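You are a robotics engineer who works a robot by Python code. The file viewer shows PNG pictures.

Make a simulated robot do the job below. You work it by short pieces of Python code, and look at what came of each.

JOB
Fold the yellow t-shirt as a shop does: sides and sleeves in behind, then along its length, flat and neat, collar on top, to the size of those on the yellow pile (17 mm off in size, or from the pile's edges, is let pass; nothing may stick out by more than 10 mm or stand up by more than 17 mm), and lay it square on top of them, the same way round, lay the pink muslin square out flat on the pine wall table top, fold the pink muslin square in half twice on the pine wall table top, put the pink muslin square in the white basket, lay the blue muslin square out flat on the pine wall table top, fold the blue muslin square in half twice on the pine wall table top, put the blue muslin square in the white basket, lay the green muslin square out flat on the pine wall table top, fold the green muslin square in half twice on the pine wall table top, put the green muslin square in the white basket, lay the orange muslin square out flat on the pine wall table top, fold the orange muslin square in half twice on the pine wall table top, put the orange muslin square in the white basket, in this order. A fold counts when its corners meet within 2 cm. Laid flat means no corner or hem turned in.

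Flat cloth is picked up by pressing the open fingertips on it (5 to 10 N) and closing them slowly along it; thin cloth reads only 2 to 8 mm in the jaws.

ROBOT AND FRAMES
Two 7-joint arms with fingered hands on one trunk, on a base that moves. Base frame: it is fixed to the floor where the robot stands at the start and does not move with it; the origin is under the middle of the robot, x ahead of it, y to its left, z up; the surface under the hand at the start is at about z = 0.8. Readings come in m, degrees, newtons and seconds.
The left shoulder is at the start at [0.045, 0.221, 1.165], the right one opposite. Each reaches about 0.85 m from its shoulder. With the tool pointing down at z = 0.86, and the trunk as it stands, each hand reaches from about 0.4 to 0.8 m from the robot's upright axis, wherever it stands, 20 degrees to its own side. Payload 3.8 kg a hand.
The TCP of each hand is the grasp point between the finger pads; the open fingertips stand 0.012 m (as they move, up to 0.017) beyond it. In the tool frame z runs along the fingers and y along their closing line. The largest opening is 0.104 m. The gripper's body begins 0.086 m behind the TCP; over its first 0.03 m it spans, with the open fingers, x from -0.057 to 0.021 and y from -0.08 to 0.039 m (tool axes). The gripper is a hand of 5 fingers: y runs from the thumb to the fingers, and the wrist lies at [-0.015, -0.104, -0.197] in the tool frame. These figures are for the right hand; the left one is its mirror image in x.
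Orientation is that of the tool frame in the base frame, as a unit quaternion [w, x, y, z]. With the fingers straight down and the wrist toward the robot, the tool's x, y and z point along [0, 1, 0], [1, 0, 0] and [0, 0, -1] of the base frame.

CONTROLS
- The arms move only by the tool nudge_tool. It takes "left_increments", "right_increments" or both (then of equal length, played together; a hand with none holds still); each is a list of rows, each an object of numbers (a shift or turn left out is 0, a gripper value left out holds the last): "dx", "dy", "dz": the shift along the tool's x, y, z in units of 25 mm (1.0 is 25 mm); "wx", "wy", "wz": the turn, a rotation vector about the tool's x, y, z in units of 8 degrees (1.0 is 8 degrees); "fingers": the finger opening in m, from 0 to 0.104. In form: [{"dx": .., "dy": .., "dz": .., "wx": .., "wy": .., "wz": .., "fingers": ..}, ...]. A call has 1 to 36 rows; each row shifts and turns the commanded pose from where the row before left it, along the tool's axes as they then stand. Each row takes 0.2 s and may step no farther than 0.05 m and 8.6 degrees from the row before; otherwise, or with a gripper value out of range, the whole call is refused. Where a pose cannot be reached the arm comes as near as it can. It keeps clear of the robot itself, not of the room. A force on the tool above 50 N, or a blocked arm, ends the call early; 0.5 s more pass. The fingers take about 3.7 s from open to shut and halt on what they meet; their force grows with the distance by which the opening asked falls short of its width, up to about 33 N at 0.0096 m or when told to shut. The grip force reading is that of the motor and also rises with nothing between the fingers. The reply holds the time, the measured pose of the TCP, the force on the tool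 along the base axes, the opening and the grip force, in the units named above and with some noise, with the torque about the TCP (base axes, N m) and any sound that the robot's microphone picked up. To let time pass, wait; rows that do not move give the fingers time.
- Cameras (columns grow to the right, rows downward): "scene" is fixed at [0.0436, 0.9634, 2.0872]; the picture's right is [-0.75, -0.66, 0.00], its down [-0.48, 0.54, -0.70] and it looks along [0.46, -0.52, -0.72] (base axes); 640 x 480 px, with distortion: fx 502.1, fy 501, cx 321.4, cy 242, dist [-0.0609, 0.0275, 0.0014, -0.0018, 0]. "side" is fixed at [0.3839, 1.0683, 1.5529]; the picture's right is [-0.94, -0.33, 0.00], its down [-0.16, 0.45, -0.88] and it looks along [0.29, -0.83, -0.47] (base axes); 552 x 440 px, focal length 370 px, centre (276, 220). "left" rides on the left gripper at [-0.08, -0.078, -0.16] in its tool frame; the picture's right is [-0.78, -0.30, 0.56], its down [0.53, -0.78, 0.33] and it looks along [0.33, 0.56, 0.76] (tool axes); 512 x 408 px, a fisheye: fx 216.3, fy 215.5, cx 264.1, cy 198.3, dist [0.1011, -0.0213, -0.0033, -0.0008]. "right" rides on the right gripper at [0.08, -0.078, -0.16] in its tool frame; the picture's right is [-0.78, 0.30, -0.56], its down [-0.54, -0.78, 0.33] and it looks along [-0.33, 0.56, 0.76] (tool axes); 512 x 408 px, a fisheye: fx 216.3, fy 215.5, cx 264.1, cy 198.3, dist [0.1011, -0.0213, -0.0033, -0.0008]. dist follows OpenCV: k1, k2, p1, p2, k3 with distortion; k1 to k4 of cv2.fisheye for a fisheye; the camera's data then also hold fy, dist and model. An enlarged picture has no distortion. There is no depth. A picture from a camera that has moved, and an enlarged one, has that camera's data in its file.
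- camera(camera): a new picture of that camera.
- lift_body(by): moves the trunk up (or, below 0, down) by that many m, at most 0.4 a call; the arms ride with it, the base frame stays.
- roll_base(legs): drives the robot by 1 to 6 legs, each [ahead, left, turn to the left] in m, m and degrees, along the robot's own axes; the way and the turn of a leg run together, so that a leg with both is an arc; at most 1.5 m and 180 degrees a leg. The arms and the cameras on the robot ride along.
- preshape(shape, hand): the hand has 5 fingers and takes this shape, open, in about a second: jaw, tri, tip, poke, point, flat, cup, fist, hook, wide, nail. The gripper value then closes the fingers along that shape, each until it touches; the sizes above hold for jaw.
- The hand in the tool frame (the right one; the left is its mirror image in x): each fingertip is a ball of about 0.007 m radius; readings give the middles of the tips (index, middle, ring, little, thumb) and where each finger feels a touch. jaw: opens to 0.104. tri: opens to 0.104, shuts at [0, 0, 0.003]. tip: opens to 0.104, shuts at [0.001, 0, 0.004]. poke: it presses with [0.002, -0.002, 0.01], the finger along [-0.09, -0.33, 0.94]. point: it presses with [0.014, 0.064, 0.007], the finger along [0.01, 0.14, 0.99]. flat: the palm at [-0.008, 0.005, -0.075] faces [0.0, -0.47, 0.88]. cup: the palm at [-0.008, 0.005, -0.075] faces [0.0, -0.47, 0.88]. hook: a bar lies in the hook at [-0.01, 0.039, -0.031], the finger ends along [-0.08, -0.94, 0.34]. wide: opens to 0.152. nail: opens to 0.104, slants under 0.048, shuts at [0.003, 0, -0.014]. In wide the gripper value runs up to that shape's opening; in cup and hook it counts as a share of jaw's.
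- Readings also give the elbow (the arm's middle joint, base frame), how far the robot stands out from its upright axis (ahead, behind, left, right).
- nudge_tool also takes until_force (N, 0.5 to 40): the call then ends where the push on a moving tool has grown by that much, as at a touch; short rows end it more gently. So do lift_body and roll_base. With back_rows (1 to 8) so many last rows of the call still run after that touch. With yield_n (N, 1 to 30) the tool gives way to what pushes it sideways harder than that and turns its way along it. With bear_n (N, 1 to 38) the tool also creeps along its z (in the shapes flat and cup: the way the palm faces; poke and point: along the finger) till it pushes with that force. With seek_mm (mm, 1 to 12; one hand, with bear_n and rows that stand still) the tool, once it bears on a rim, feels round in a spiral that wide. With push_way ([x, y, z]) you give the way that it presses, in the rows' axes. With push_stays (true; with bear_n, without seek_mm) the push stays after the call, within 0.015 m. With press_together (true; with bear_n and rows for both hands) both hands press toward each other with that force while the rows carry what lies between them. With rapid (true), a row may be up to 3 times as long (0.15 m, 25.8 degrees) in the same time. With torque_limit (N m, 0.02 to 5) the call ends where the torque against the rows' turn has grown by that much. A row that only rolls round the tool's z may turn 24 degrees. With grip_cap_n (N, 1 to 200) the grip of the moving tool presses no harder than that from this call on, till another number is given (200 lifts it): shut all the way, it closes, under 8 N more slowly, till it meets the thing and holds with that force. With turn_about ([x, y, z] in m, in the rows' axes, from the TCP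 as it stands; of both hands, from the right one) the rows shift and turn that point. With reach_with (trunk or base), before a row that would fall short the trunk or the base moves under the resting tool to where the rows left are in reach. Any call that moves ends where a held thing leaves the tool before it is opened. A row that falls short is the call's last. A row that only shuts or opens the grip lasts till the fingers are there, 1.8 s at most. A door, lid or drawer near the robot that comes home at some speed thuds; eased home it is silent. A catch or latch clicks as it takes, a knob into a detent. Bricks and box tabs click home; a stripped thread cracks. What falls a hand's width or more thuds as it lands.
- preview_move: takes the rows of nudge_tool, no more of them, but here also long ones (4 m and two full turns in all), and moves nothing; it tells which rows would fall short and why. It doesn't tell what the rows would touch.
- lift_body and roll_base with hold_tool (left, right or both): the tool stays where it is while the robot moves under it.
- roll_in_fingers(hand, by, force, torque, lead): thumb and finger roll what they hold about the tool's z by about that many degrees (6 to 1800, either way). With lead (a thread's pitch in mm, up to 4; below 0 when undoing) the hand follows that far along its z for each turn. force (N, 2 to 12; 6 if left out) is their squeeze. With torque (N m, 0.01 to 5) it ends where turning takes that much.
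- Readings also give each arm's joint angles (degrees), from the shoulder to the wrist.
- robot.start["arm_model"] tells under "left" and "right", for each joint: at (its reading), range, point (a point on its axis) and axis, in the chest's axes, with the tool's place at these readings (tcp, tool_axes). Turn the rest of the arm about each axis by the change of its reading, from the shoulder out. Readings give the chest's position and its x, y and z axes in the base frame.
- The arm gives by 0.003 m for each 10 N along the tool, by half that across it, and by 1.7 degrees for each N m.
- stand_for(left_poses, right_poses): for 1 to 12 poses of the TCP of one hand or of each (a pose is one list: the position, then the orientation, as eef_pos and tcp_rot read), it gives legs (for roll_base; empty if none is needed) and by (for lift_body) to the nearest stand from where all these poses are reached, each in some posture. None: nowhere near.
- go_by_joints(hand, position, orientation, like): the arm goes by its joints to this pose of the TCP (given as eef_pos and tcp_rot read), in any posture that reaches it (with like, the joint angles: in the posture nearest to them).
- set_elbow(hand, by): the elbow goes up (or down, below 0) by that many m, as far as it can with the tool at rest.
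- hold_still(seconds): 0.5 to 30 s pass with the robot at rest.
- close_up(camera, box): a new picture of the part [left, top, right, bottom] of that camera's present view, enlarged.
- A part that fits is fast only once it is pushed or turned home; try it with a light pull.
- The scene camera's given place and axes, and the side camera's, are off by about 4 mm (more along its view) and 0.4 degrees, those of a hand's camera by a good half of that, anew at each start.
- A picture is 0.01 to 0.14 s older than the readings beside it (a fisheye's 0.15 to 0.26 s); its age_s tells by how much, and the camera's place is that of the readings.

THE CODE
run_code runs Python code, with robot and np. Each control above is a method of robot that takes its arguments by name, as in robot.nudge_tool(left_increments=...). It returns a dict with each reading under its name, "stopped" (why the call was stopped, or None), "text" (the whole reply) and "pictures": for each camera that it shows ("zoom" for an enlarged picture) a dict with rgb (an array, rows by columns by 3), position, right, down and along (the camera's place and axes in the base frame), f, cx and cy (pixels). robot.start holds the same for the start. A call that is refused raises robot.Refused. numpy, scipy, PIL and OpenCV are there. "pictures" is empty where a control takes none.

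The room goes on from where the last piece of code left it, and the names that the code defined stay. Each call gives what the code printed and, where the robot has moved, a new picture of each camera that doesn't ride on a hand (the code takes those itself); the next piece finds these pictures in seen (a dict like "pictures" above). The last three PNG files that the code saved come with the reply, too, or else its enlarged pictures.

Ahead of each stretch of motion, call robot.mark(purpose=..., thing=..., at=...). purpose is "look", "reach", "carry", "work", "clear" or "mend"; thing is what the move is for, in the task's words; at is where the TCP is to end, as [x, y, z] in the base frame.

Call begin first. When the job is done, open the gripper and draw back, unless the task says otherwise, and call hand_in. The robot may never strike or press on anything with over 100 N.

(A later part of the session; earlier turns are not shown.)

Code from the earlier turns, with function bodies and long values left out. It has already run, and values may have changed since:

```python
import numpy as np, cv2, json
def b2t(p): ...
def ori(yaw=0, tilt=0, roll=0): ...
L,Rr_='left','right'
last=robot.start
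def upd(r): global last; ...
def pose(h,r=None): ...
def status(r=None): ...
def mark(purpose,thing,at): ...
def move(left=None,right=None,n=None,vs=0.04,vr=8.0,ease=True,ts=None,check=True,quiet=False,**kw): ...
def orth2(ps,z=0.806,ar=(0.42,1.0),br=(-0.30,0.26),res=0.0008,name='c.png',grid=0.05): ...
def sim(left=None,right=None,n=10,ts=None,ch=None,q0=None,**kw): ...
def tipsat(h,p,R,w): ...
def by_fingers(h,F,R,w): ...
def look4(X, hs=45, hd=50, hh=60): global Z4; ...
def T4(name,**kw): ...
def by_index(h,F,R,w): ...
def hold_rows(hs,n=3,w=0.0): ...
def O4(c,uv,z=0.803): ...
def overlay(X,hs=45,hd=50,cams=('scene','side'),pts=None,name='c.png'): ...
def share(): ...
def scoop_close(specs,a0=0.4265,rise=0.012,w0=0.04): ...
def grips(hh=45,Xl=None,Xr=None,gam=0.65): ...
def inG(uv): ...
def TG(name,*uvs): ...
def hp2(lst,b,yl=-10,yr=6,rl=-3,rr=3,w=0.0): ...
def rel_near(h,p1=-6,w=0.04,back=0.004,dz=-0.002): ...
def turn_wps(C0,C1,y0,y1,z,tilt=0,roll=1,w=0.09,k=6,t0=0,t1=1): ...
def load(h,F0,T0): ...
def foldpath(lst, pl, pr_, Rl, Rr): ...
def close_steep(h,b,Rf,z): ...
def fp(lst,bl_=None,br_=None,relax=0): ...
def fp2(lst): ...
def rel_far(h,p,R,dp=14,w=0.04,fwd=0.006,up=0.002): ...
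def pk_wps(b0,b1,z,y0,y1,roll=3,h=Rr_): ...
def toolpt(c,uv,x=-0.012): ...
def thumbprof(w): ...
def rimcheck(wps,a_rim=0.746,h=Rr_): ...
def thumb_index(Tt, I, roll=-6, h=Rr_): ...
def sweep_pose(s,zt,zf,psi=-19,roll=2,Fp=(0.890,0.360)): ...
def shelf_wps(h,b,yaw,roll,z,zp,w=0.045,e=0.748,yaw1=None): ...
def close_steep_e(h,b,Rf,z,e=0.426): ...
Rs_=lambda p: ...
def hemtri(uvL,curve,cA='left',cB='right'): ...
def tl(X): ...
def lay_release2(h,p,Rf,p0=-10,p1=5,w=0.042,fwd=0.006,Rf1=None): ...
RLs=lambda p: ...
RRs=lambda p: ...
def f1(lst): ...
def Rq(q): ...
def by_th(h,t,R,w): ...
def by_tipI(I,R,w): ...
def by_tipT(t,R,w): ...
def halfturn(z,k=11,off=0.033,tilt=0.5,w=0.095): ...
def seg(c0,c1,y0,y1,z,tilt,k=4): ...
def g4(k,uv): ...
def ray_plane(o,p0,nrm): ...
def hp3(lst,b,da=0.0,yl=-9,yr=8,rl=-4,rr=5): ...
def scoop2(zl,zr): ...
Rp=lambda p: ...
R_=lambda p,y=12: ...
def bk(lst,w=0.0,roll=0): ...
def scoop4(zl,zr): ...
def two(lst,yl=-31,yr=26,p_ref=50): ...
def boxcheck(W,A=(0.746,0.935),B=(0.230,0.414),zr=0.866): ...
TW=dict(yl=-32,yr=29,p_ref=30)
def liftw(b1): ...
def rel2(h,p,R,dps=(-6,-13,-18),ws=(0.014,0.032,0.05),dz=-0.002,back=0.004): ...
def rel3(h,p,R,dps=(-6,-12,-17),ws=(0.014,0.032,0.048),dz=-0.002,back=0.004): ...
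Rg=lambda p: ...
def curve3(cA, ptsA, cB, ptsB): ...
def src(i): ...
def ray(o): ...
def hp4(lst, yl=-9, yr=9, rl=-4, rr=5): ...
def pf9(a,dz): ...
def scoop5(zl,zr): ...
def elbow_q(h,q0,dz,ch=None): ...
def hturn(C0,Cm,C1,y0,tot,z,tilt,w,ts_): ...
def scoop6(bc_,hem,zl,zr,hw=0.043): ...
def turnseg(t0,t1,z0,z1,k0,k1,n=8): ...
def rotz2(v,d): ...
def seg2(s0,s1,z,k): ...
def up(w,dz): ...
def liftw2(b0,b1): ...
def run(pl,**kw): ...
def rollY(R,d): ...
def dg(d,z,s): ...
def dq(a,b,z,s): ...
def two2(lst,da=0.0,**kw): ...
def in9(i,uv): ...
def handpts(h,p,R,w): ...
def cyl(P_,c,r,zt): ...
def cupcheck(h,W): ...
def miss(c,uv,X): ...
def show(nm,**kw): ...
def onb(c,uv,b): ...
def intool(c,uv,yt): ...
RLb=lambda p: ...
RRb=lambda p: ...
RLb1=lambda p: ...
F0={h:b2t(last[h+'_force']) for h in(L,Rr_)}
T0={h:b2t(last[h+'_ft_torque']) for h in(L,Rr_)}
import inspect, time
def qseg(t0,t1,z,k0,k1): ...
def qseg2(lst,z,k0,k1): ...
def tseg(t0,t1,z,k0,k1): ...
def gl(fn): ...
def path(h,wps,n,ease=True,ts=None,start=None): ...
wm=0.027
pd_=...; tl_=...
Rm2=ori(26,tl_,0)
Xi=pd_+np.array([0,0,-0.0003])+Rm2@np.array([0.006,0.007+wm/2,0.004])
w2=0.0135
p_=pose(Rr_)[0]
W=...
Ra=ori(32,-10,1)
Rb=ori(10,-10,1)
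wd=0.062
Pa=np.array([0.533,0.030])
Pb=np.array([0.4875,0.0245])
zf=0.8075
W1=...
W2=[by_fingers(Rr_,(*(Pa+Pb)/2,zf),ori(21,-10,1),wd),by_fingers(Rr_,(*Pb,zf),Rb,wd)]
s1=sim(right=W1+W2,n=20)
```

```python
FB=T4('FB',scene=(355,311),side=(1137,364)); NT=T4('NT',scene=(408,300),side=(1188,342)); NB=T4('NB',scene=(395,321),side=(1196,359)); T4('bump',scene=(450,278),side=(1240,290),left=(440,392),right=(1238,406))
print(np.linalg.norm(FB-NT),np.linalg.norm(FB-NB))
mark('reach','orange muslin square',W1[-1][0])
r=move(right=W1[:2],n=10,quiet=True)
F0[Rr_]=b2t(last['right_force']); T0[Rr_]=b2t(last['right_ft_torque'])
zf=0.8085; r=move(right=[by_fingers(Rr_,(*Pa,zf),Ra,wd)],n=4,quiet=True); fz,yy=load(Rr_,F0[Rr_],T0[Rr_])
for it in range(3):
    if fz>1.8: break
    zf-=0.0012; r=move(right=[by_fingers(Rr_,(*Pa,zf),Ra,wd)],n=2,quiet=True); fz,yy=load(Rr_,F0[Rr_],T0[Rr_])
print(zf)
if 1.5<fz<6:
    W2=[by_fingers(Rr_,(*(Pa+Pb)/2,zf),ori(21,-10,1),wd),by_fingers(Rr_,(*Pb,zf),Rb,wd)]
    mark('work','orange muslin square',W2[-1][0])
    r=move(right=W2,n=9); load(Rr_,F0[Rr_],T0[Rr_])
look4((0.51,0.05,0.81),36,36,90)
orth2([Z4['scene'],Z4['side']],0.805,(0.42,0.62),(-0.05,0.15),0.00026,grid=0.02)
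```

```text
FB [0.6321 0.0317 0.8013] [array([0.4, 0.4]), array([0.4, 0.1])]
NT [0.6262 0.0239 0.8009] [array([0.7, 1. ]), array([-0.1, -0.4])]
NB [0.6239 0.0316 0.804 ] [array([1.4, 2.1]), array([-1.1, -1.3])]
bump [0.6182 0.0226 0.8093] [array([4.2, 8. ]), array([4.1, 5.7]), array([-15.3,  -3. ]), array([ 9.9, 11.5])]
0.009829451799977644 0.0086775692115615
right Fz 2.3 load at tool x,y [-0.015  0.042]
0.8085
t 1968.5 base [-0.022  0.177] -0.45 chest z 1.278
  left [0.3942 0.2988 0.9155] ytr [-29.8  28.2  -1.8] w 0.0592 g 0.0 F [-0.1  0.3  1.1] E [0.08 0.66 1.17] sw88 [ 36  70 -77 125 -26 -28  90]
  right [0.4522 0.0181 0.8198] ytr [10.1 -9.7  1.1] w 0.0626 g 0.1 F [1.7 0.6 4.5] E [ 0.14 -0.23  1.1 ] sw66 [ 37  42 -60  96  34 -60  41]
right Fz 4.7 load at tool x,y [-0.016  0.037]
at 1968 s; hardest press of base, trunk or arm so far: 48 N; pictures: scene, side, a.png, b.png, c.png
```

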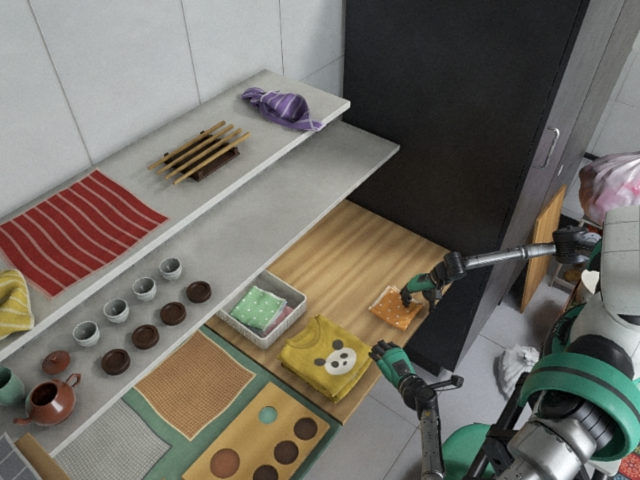

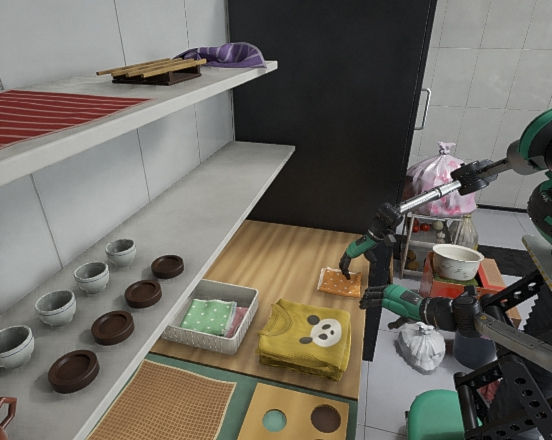

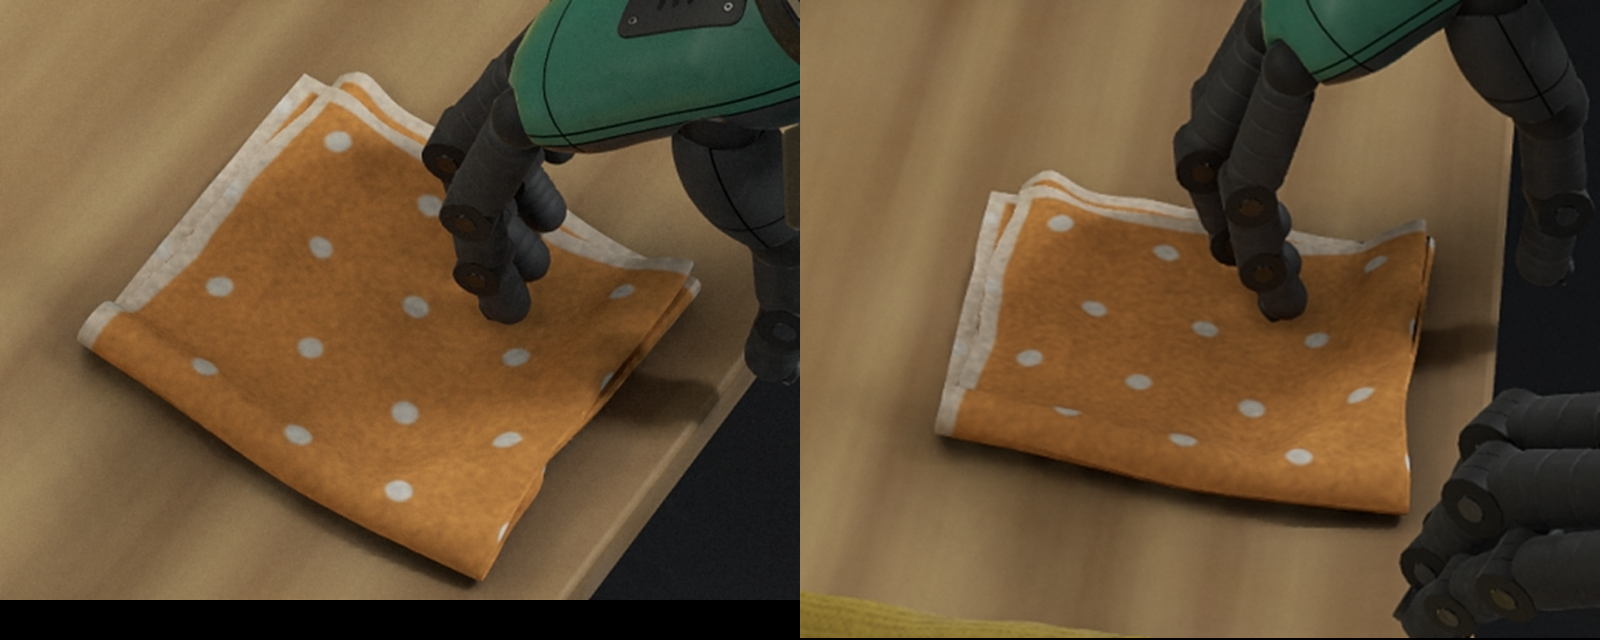

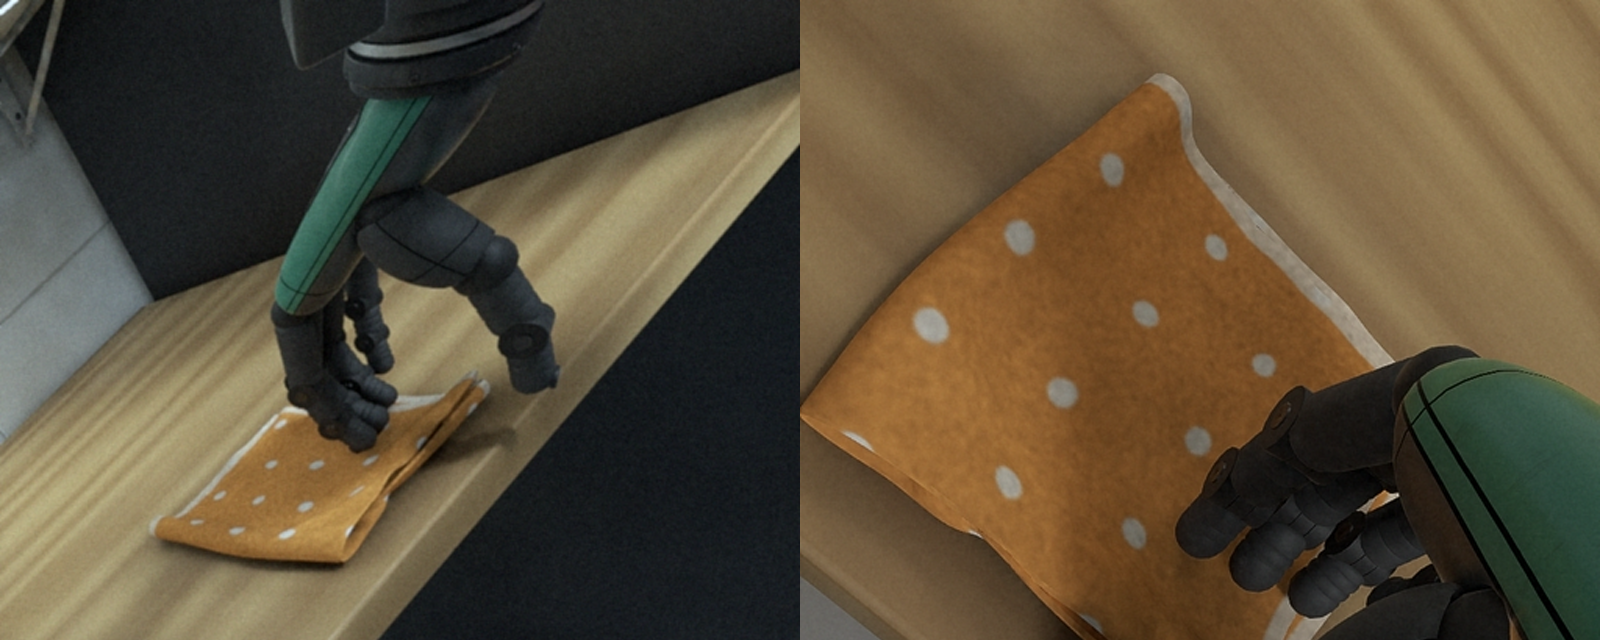

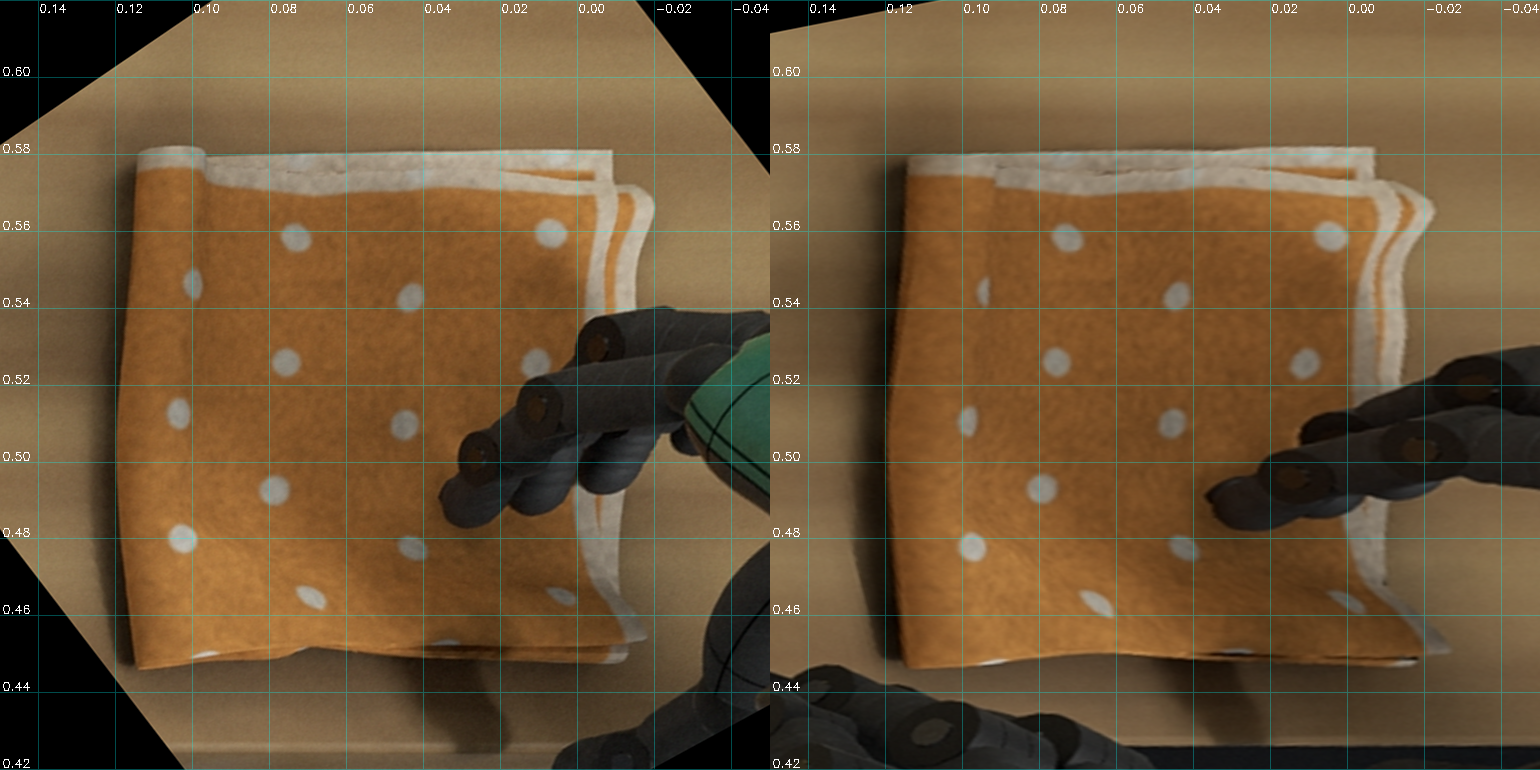

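```python
YL,YR=-27,15
wl,wr=scoop6(0.0565,0.4455,0.8038,0.8046,hw=0.0405)
def up(w,dz): return (np.array(w[0])+np.array([0,0,dz]),w[1],w[2])
Wr=[by_fingers(Rr_,(0.4875,0.0245,0.835),ori(10,-6,1),0.064),by_fingers(Rr_,(0.482,0.02,0.858),ori(13,18,2),0.07),up(wr[1],0.04),up(wr[1],0.016)]
Wl=[((0.392,0.275,0.912),ori(-30,29,-2),0.062),((0.40,0.20,0.888),ori(-29,33,-2),0.072),up(wl[1],0.045),up(wl[1],0.016)]
ts_=[0.17,0.48,0.82,1]
s1=sim(left=Wl,right=Wr,n=20,ts=ts_); print({k:v for k,v in s1[2].items() if v[0]<0.07})
s2=sim(left=wl[1:],right=wr[1:],n=24,q0=s1[3]); print({k:v for k,v in s2[2].items() if v[0]<0.07})
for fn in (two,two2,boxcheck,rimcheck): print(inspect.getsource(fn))
print(TW)
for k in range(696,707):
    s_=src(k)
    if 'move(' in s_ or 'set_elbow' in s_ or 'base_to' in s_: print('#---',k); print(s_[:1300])
```

```text
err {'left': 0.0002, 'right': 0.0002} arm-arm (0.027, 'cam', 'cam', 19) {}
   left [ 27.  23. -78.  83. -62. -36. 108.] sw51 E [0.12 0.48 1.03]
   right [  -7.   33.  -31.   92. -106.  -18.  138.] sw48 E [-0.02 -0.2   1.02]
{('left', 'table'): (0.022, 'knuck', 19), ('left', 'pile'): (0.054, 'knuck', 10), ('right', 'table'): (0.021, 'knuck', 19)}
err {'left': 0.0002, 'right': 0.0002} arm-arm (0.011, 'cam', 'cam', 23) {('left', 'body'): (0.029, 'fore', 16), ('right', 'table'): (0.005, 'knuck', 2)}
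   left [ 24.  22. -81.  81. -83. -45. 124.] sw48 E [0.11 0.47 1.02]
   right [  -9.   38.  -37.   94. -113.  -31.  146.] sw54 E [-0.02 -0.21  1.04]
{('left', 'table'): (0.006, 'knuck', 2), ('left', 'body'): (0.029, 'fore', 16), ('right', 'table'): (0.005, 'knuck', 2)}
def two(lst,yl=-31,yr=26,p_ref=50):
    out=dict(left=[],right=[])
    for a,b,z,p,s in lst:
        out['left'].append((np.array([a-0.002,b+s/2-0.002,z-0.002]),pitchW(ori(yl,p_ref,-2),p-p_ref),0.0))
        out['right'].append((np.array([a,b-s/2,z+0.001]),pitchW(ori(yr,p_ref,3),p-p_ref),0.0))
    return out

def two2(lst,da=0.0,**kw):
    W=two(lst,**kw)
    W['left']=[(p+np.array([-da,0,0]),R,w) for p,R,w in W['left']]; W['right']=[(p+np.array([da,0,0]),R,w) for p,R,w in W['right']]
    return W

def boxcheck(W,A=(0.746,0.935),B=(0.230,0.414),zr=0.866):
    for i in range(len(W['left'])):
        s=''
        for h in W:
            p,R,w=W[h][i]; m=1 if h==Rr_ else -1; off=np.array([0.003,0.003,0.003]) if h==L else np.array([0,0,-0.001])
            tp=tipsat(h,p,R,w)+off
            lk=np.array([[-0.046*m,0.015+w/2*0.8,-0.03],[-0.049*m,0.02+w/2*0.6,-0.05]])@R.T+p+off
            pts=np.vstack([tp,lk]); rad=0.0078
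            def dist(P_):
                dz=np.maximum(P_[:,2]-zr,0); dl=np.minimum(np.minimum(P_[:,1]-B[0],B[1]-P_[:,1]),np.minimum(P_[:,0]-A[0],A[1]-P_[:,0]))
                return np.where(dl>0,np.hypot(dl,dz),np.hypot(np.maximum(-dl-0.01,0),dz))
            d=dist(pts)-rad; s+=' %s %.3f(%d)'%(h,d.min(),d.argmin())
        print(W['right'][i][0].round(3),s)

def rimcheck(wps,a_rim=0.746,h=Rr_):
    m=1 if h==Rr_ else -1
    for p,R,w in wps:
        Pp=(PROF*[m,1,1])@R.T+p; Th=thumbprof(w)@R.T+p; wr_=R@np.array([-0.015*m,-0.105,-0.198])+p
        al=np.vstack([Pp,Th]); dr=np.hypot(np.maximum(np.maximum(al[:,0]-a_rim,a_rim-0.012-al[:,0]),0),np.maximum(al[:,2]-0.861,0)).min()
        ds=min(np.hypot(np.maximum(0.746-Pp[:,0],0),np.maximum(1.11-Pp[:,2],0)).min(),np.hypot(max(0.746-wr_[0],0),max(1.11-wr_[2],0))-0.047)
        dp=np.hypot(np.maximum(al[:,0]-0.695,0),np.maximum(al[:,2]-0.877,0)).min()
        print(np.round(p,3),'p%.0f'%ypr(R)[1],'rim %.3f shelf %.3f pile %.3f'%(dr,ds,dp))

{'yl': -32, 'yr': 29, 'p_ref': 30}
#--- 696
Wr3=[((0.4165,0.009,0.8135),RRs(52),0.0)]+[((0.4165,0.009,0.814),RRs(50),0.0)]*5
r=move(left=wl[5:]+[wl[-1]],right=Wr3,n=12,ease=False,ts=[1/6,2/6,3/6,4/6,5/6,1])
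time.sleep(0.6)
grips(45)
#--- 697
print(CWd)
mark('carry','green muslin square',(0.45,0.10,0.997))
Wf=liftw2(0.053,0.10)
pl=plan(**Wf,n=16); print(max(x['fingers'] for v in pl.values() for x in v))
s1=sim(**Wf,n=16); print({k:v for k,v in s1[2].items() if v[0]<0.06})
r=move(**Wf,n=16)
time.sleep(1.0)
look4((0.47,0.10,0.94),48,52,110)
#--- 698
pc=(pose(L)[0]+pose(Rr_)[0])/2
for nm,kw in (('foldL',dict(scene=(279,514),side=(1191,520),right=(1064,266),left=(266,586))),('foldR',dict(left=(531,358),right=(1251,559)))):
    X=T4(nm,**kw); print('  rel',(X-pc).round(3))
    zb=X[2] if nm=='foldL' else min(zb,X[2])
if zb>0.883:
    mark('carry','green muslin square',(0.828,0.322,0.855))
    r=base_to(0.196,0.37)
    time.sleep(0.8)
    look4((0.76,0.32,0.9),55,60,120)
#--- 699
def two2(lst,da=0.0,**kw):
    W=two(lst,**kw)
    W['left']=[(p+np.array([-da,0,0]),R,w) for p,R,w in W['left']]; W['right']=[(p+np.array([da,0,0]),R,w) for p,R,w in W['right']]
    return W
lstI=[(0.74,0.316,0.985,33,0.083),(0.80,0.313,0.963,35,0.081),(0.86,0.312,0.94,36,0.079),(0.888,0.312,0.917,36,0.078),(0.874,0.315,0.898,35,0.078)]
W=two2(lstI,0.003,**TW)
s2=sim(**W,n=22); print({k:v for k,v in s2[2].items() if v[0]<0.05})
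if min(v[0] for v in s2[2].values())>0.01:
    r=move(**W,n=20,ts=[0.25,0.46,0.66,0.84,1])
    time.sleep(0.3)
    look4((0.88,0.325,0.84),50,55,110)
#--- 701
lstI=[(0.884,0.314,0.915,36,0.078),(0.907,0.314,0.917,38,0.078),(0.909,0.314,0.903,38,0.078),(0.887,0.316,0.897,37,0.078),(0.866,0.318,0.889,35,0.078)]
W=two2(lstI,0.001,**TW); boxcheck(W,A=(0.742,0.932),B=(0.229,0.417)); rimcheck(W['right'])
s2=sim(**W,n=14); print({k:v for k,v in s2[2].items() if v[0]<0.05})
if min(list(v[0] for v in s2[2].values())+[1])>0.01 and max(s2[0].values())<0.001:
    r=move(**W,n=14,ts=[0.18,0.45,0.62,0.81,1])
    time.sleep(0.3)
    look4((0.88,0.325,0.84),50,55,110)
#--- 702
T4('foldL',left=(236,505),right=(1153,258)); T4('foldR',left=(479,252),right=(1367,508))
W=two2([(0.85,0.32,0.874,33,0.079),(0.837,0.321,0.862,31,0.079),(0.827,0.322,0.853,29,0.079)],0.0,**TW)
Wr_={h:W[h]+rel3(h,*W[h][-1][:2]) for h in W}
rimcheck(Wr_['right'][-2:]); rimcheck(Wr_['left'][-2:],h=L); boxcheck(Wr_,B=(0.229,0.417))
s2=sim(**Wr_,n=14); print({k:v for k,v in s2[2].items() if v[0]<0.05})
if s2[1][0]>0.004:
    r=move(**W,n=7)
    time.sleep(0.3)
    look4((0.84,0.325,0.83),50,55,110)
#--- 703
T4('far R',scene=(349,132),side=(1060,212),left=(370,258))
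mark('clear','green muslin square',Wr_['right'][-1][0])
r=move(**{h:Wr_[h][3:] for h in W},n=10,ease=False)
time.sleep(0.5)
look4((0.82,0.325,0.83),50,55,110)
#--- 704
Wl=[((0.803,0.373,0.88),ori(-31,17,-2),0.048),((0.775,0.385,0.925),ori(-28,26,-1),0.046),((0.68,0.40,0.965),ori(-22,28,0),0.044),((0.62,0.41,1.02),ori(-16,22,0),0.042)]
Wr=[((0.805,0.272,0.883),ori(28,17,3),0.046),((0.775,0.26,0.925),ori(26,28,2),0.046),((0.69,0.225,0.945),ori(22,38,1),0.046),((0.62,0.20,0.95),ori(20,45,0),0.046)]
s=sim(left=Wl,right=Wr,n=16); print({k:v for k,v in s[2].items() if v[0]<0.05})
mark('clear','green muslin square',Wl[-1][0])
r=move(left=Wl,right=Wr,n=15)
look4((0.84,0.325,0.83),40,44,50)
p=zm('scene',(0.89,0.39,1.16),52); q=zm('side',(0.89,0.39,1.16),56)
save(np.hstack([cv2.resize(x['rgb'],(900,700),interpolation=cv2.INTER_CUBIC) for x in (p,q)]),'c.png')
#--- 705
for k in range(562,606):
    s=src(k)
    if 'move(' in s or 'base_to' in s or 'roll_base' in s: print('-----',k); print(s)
at 1968 s; hardest press of base, trunk or arm so far: 48 N; pictures: none, as the robot has not moved
```

```python
mark('reach','orange muslin square',wl[1][0])
r=move(left=Wl,right=Wr,n=20,ts=ts_)
s2=sim(left=wl[1:],right=wr[1:],n=24); print({k:v for k,v in s2[2].items() if v[0]<0.07})
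if s2[2][(L,'body')][0]<0.05:
    r=upd(robot.set_elbow(hand='left',by=0.04)); status()
    s2=sim(left=wl[1:],right=wr[1:],n=24); print({k:v for k,v in s2[2].items() if v[0]<0.07})
grips(55,Xl=(0.46,0.097,0.8),Xr=(0.46,0.012,0.8))
```

```text
t 1973.5 base [-0.022  0.177] -0.45 chest z 1.279
  left [0.4377 0.1115 0.7941] ytr [-27.   37.8  -2.1] w 0.0836 g 0.1 F [-0.5  0.2  1.1] E [0.13 0.48 1.03] sw52 [ 27  23 -78  83 -61 -36 107]
  right [0.44   0.0071 0.7952] ytr [14.9 41.4  3. ] w 0.0742 g 0.1 F [ 0.8 -0.3 -0.3] E [-0.02 -0.2   1.03] sw49 [  -7   34  -32   92 -102  -18  134]
err {'left': 0.0002, 'right': 0.0002} arm-arm (0.011, 'cam', 'cam', 23) {('left', 'body'): (0.029, 'fore', 16), ('right', 'table'): (0.005, 'knuck', 3)}
   left [ 24.  22. -81.  81. -83. -45. 124.] sw48 E [0.11 0.47 1.02]
   right [  -8.   39.  -39.   94. -111.  -32.  145.] sw56 E [-0.02 -0.22  1.04]
{('left', 'table'): (0.006, 'knuck', 2), ('left', 'body'): (0.029, 'fore', 16), ('right', 'table'): (0.005, 'knuck', 3)}
t 1974.6 base [-0.022  0.177] -0.45 chest z 1.278
  left [0.4373 0.1117 0.7935] ytr [-27.   37.9  -1.9] w 0.0836 g 0.0 F [-0.3  0.2  0.9] E [0.18 0.48 1.06] sw72 [ 42  24 -99  83 -54 -47 118]
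  right [0.4402 0.007  0.795 ] ytr [14.9 41.4  3. ] w 0.0742 g 0.0 F [ 0.6 -0.2 -0.3] E [-0.02 -0.2   1.03] sw49 [  -7   34  -32   93 -102  -18  134]
err {'left': 0.0002, 'right': 0.0002} arm-arm (0.011, 'cam', 'cam', 23) {('right', 'table'): (0.005, 'knuck', 3)}
   left [  39.   21. -101.   81.  -70.  -57.  127.] sw68 E [0.16 0.47 1.05]
   right [  -8.   39.  -39.   94. -111.  -32.  145.] sw55 E [-0.02 -0.22  1.04]
{('left', 'table'): (0.006, 'knuck', 2), ('left', 'body'): (0.046, 'fore', 16), ('right', 'table'): (0.005, 'knuck', 3)}
at 1975 s; hardest press of base, trunk or arm so far: 48 N; pictures: scene, side, c.png
```

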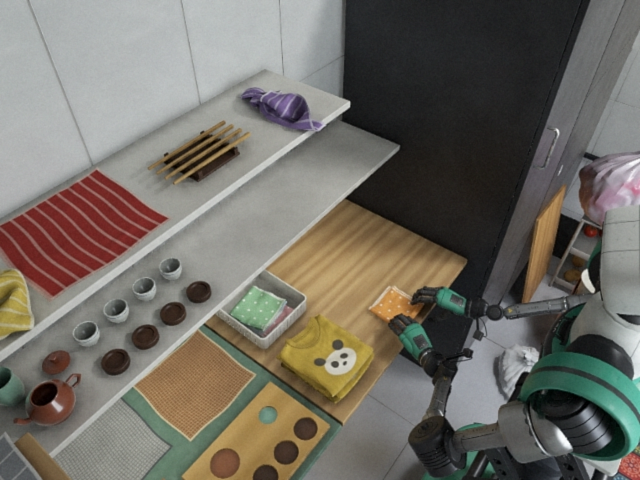

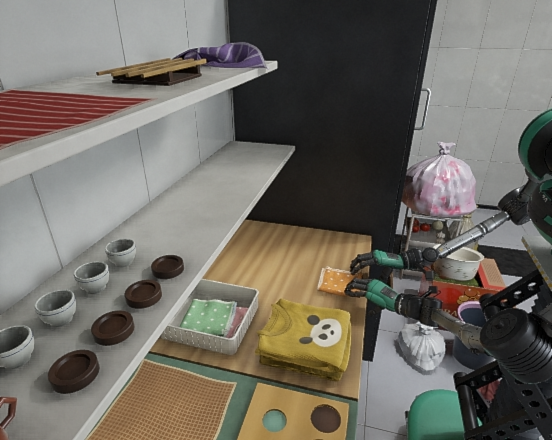

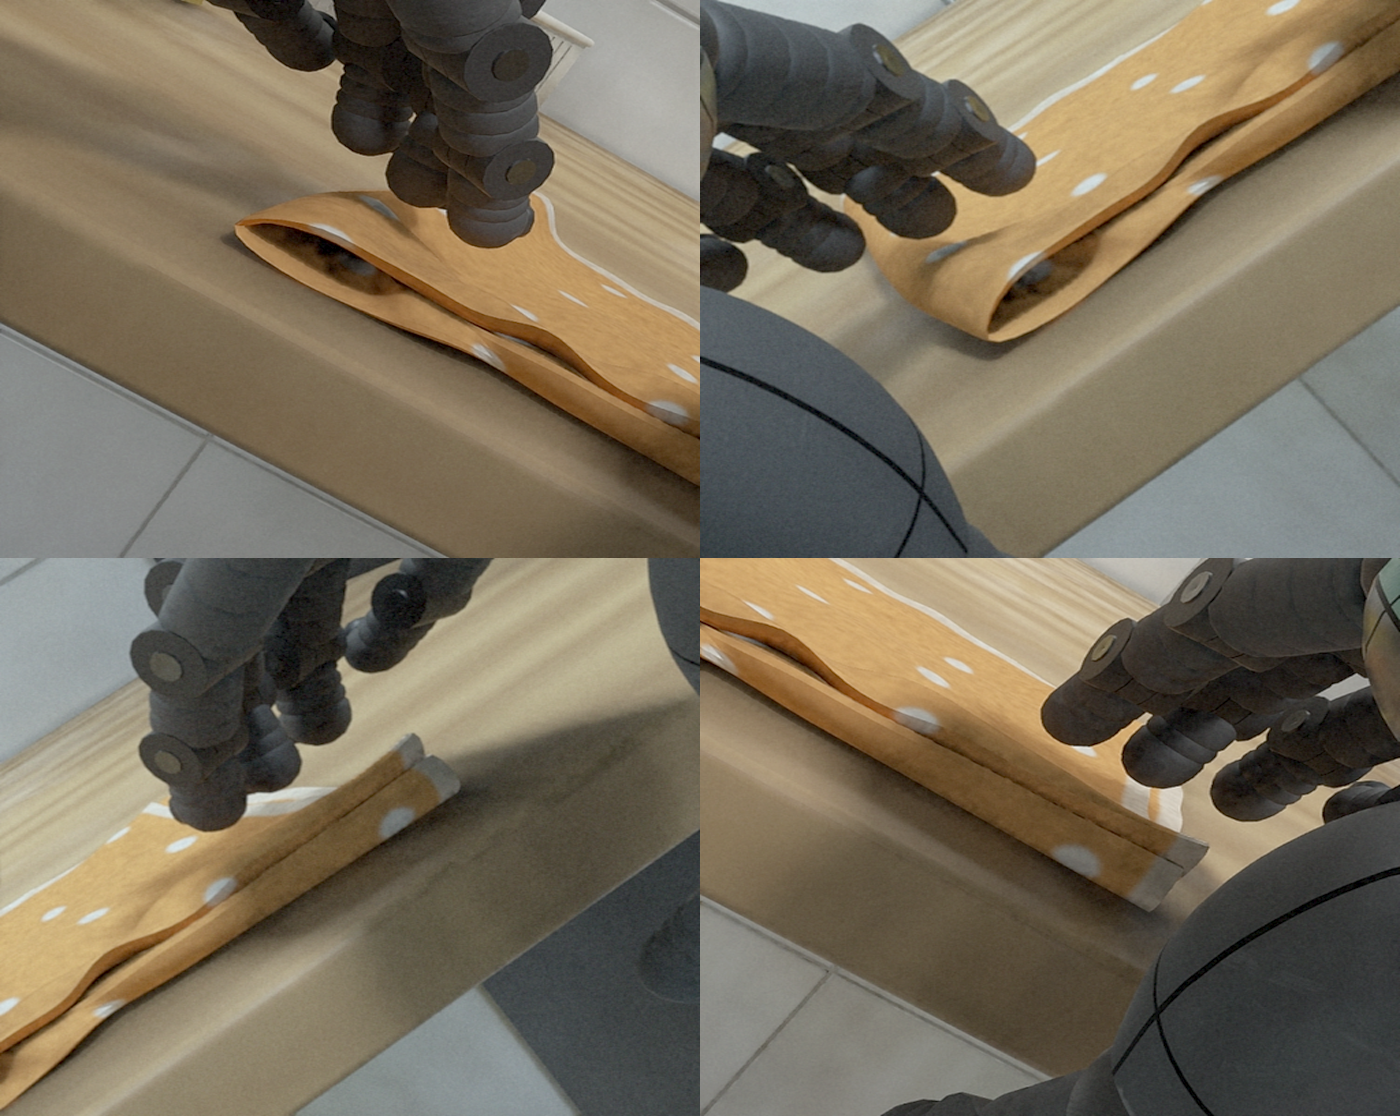

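```python
for h in (L,Rr_): F0[h]=b2t(last[h+'_force']); T0[h]=b2t(last[h+'_ft_torque'])
r=move(left=wl[1:2],right=wr[1:2],n=5,quiet=True)
fl=load(L,F0[L],T0[L])[0]; fr=load(Rr_,F0[Rr_],T0[Rr_])[0]
if 1.2<fl<9 and 1.2<fr<9:
    mark('work','orange muslin square',wl[3][0])
    r=move(left=wl[2:4],right=wr[2:4],n=10)
    for h in (L,Rr_): load(h,F0[h],T0[h])
grips(50,Xl=(0.425,0.097,0.8),Xr=(0.425,0.014,0.8))
```

```text
left Fz 2.4 load at tool x,y [0.003 0.031]
right Fz 3.1 load at tool x,y [-0.002  0.025]
t 1978.5 base [-0.022  0.177] -0.45 chest z 1.279
  left [0.4197 0.1003 0.7893] ytr [-26.9  58.2  -2. ] w 0.0311 g 0.0 F [ 0.  -0.7  4.5] E [0.15 0.44 1.03] sw69 [  35   15 -103   65  -83  -64  142]
  right [0.4186 0.0133 0.7881] ytr [15.3 58.1  3. ] w 0.0333 g 3.7 F [ 1.6 -0.4  4.1] E [ 0.01 -0.2   1.03] sw60 [  -1   35  -48   78 -123  -48  159]
left Fz 3.6 load at tool x,y [0.009 0.005]
right Fz 4.4 load at tool x,y [-0.014  0.011]
at 1979 s; hardest press of base, trunk or arm so far: 48 N; pictures: scene, side, c.png
```

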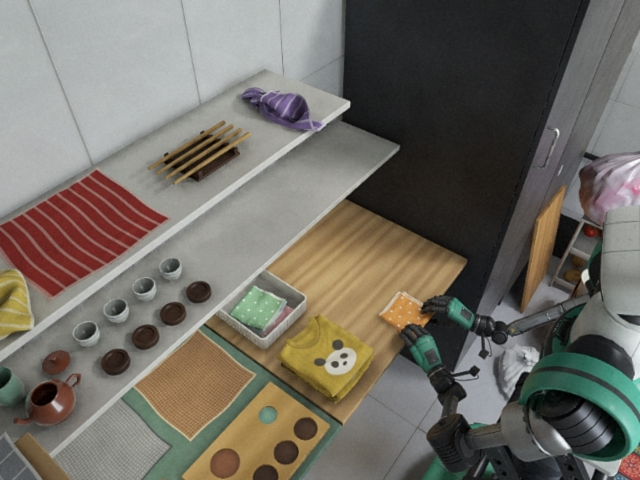

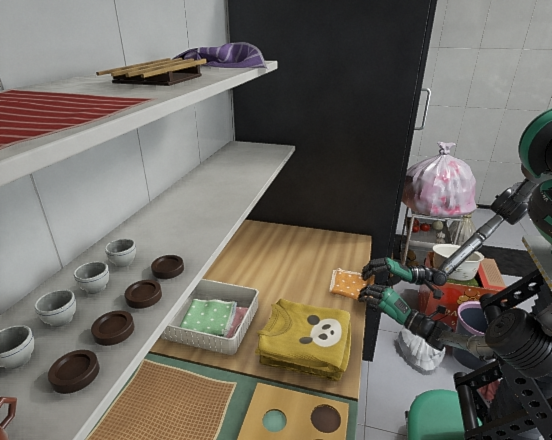

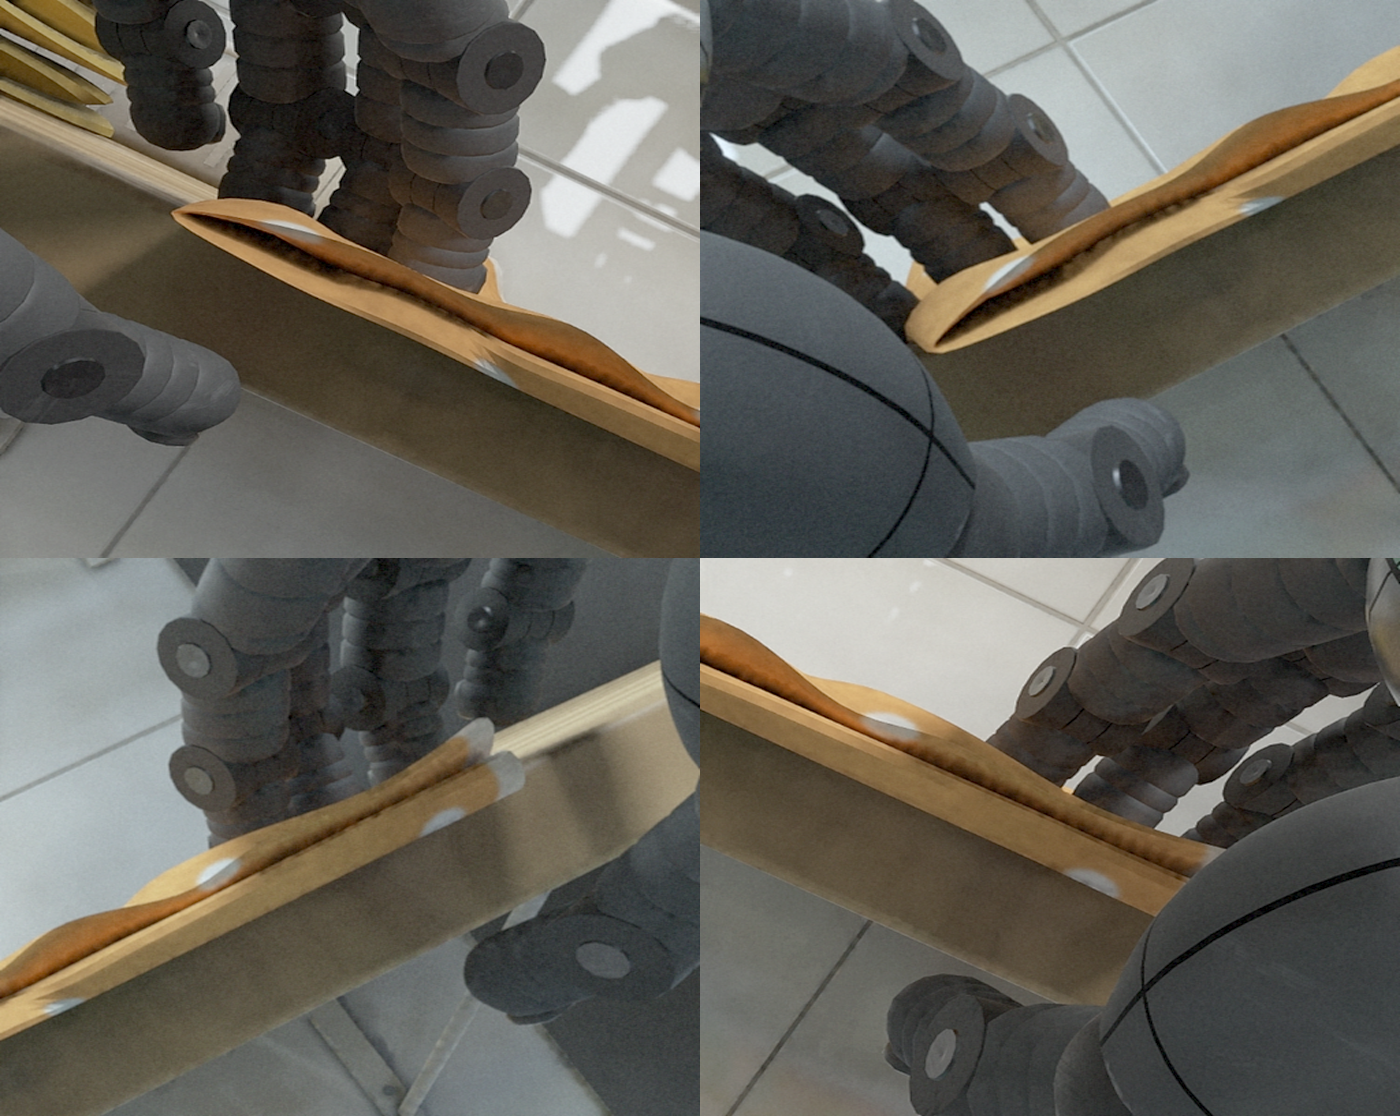

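```python
Wl3=wl[4:]; Wr3=wr[4:]
s2=sim(left=Wl3,right=Wr3,n=10); print({k:v for k,v in s2[2].items() if v[0]<0.07})
if s2[1][0]>0.004 and max(s2[0].values())<0.001:
    mark('reach','orange muslin square',Wl3[-1][0])
    r=move(left=Wl3+[Wl3[-1]],right=Wr3+[Wr3[-1]],n=12,ease=False)
    time.sleep(0.8)
    grips(45)
    look4((0.47,0.055,0.81),36,40,100)
```

```text
err {'left': 0, 'right': 0} arm-arm (0.011, 'cam', 'cam', 9) {}
   left [ 38.  21. -99.  81. -71. -56. 127.] sw67 E [0.16 0.47 1.05]
   right [  -7.   39.  -40.   94. -111.  -33.  145.] sw56 E [-0.02 -0.22  1.04]
{('left', 'table'): (0.016, 'knuck', 0), ('left', 'body'): (0.046, 'fore', 0), ('right', 'table'): (0.019, 'knuck', 0)}
t 1981.6 base [-0.022  0.177] -0.45 chest z 1.278
  left [0.4175 0.0979 0.8157] ytr [-27.   49.9  -2.3] w 0.0049 g 5.8 F [-0.6  0.   0.8] E [0.16 0.48 1.05] sw68 [  39   22 -100   82  -70  -57  127]
  right [0.418  0.0137 0.8154] ytr [14.8 49.7  3.2] w 0.0053 g 7.7 F [ 0.7 -0.2 -0.4] E [-0.02 -0.22  1.04] sw55 [  -8   39  -38   94 -111  -32  145]
at 1982 s; hardest press of base, trunk or arm so far: 48 N; pictures: scene, side, c.png, a.png, b.png
```

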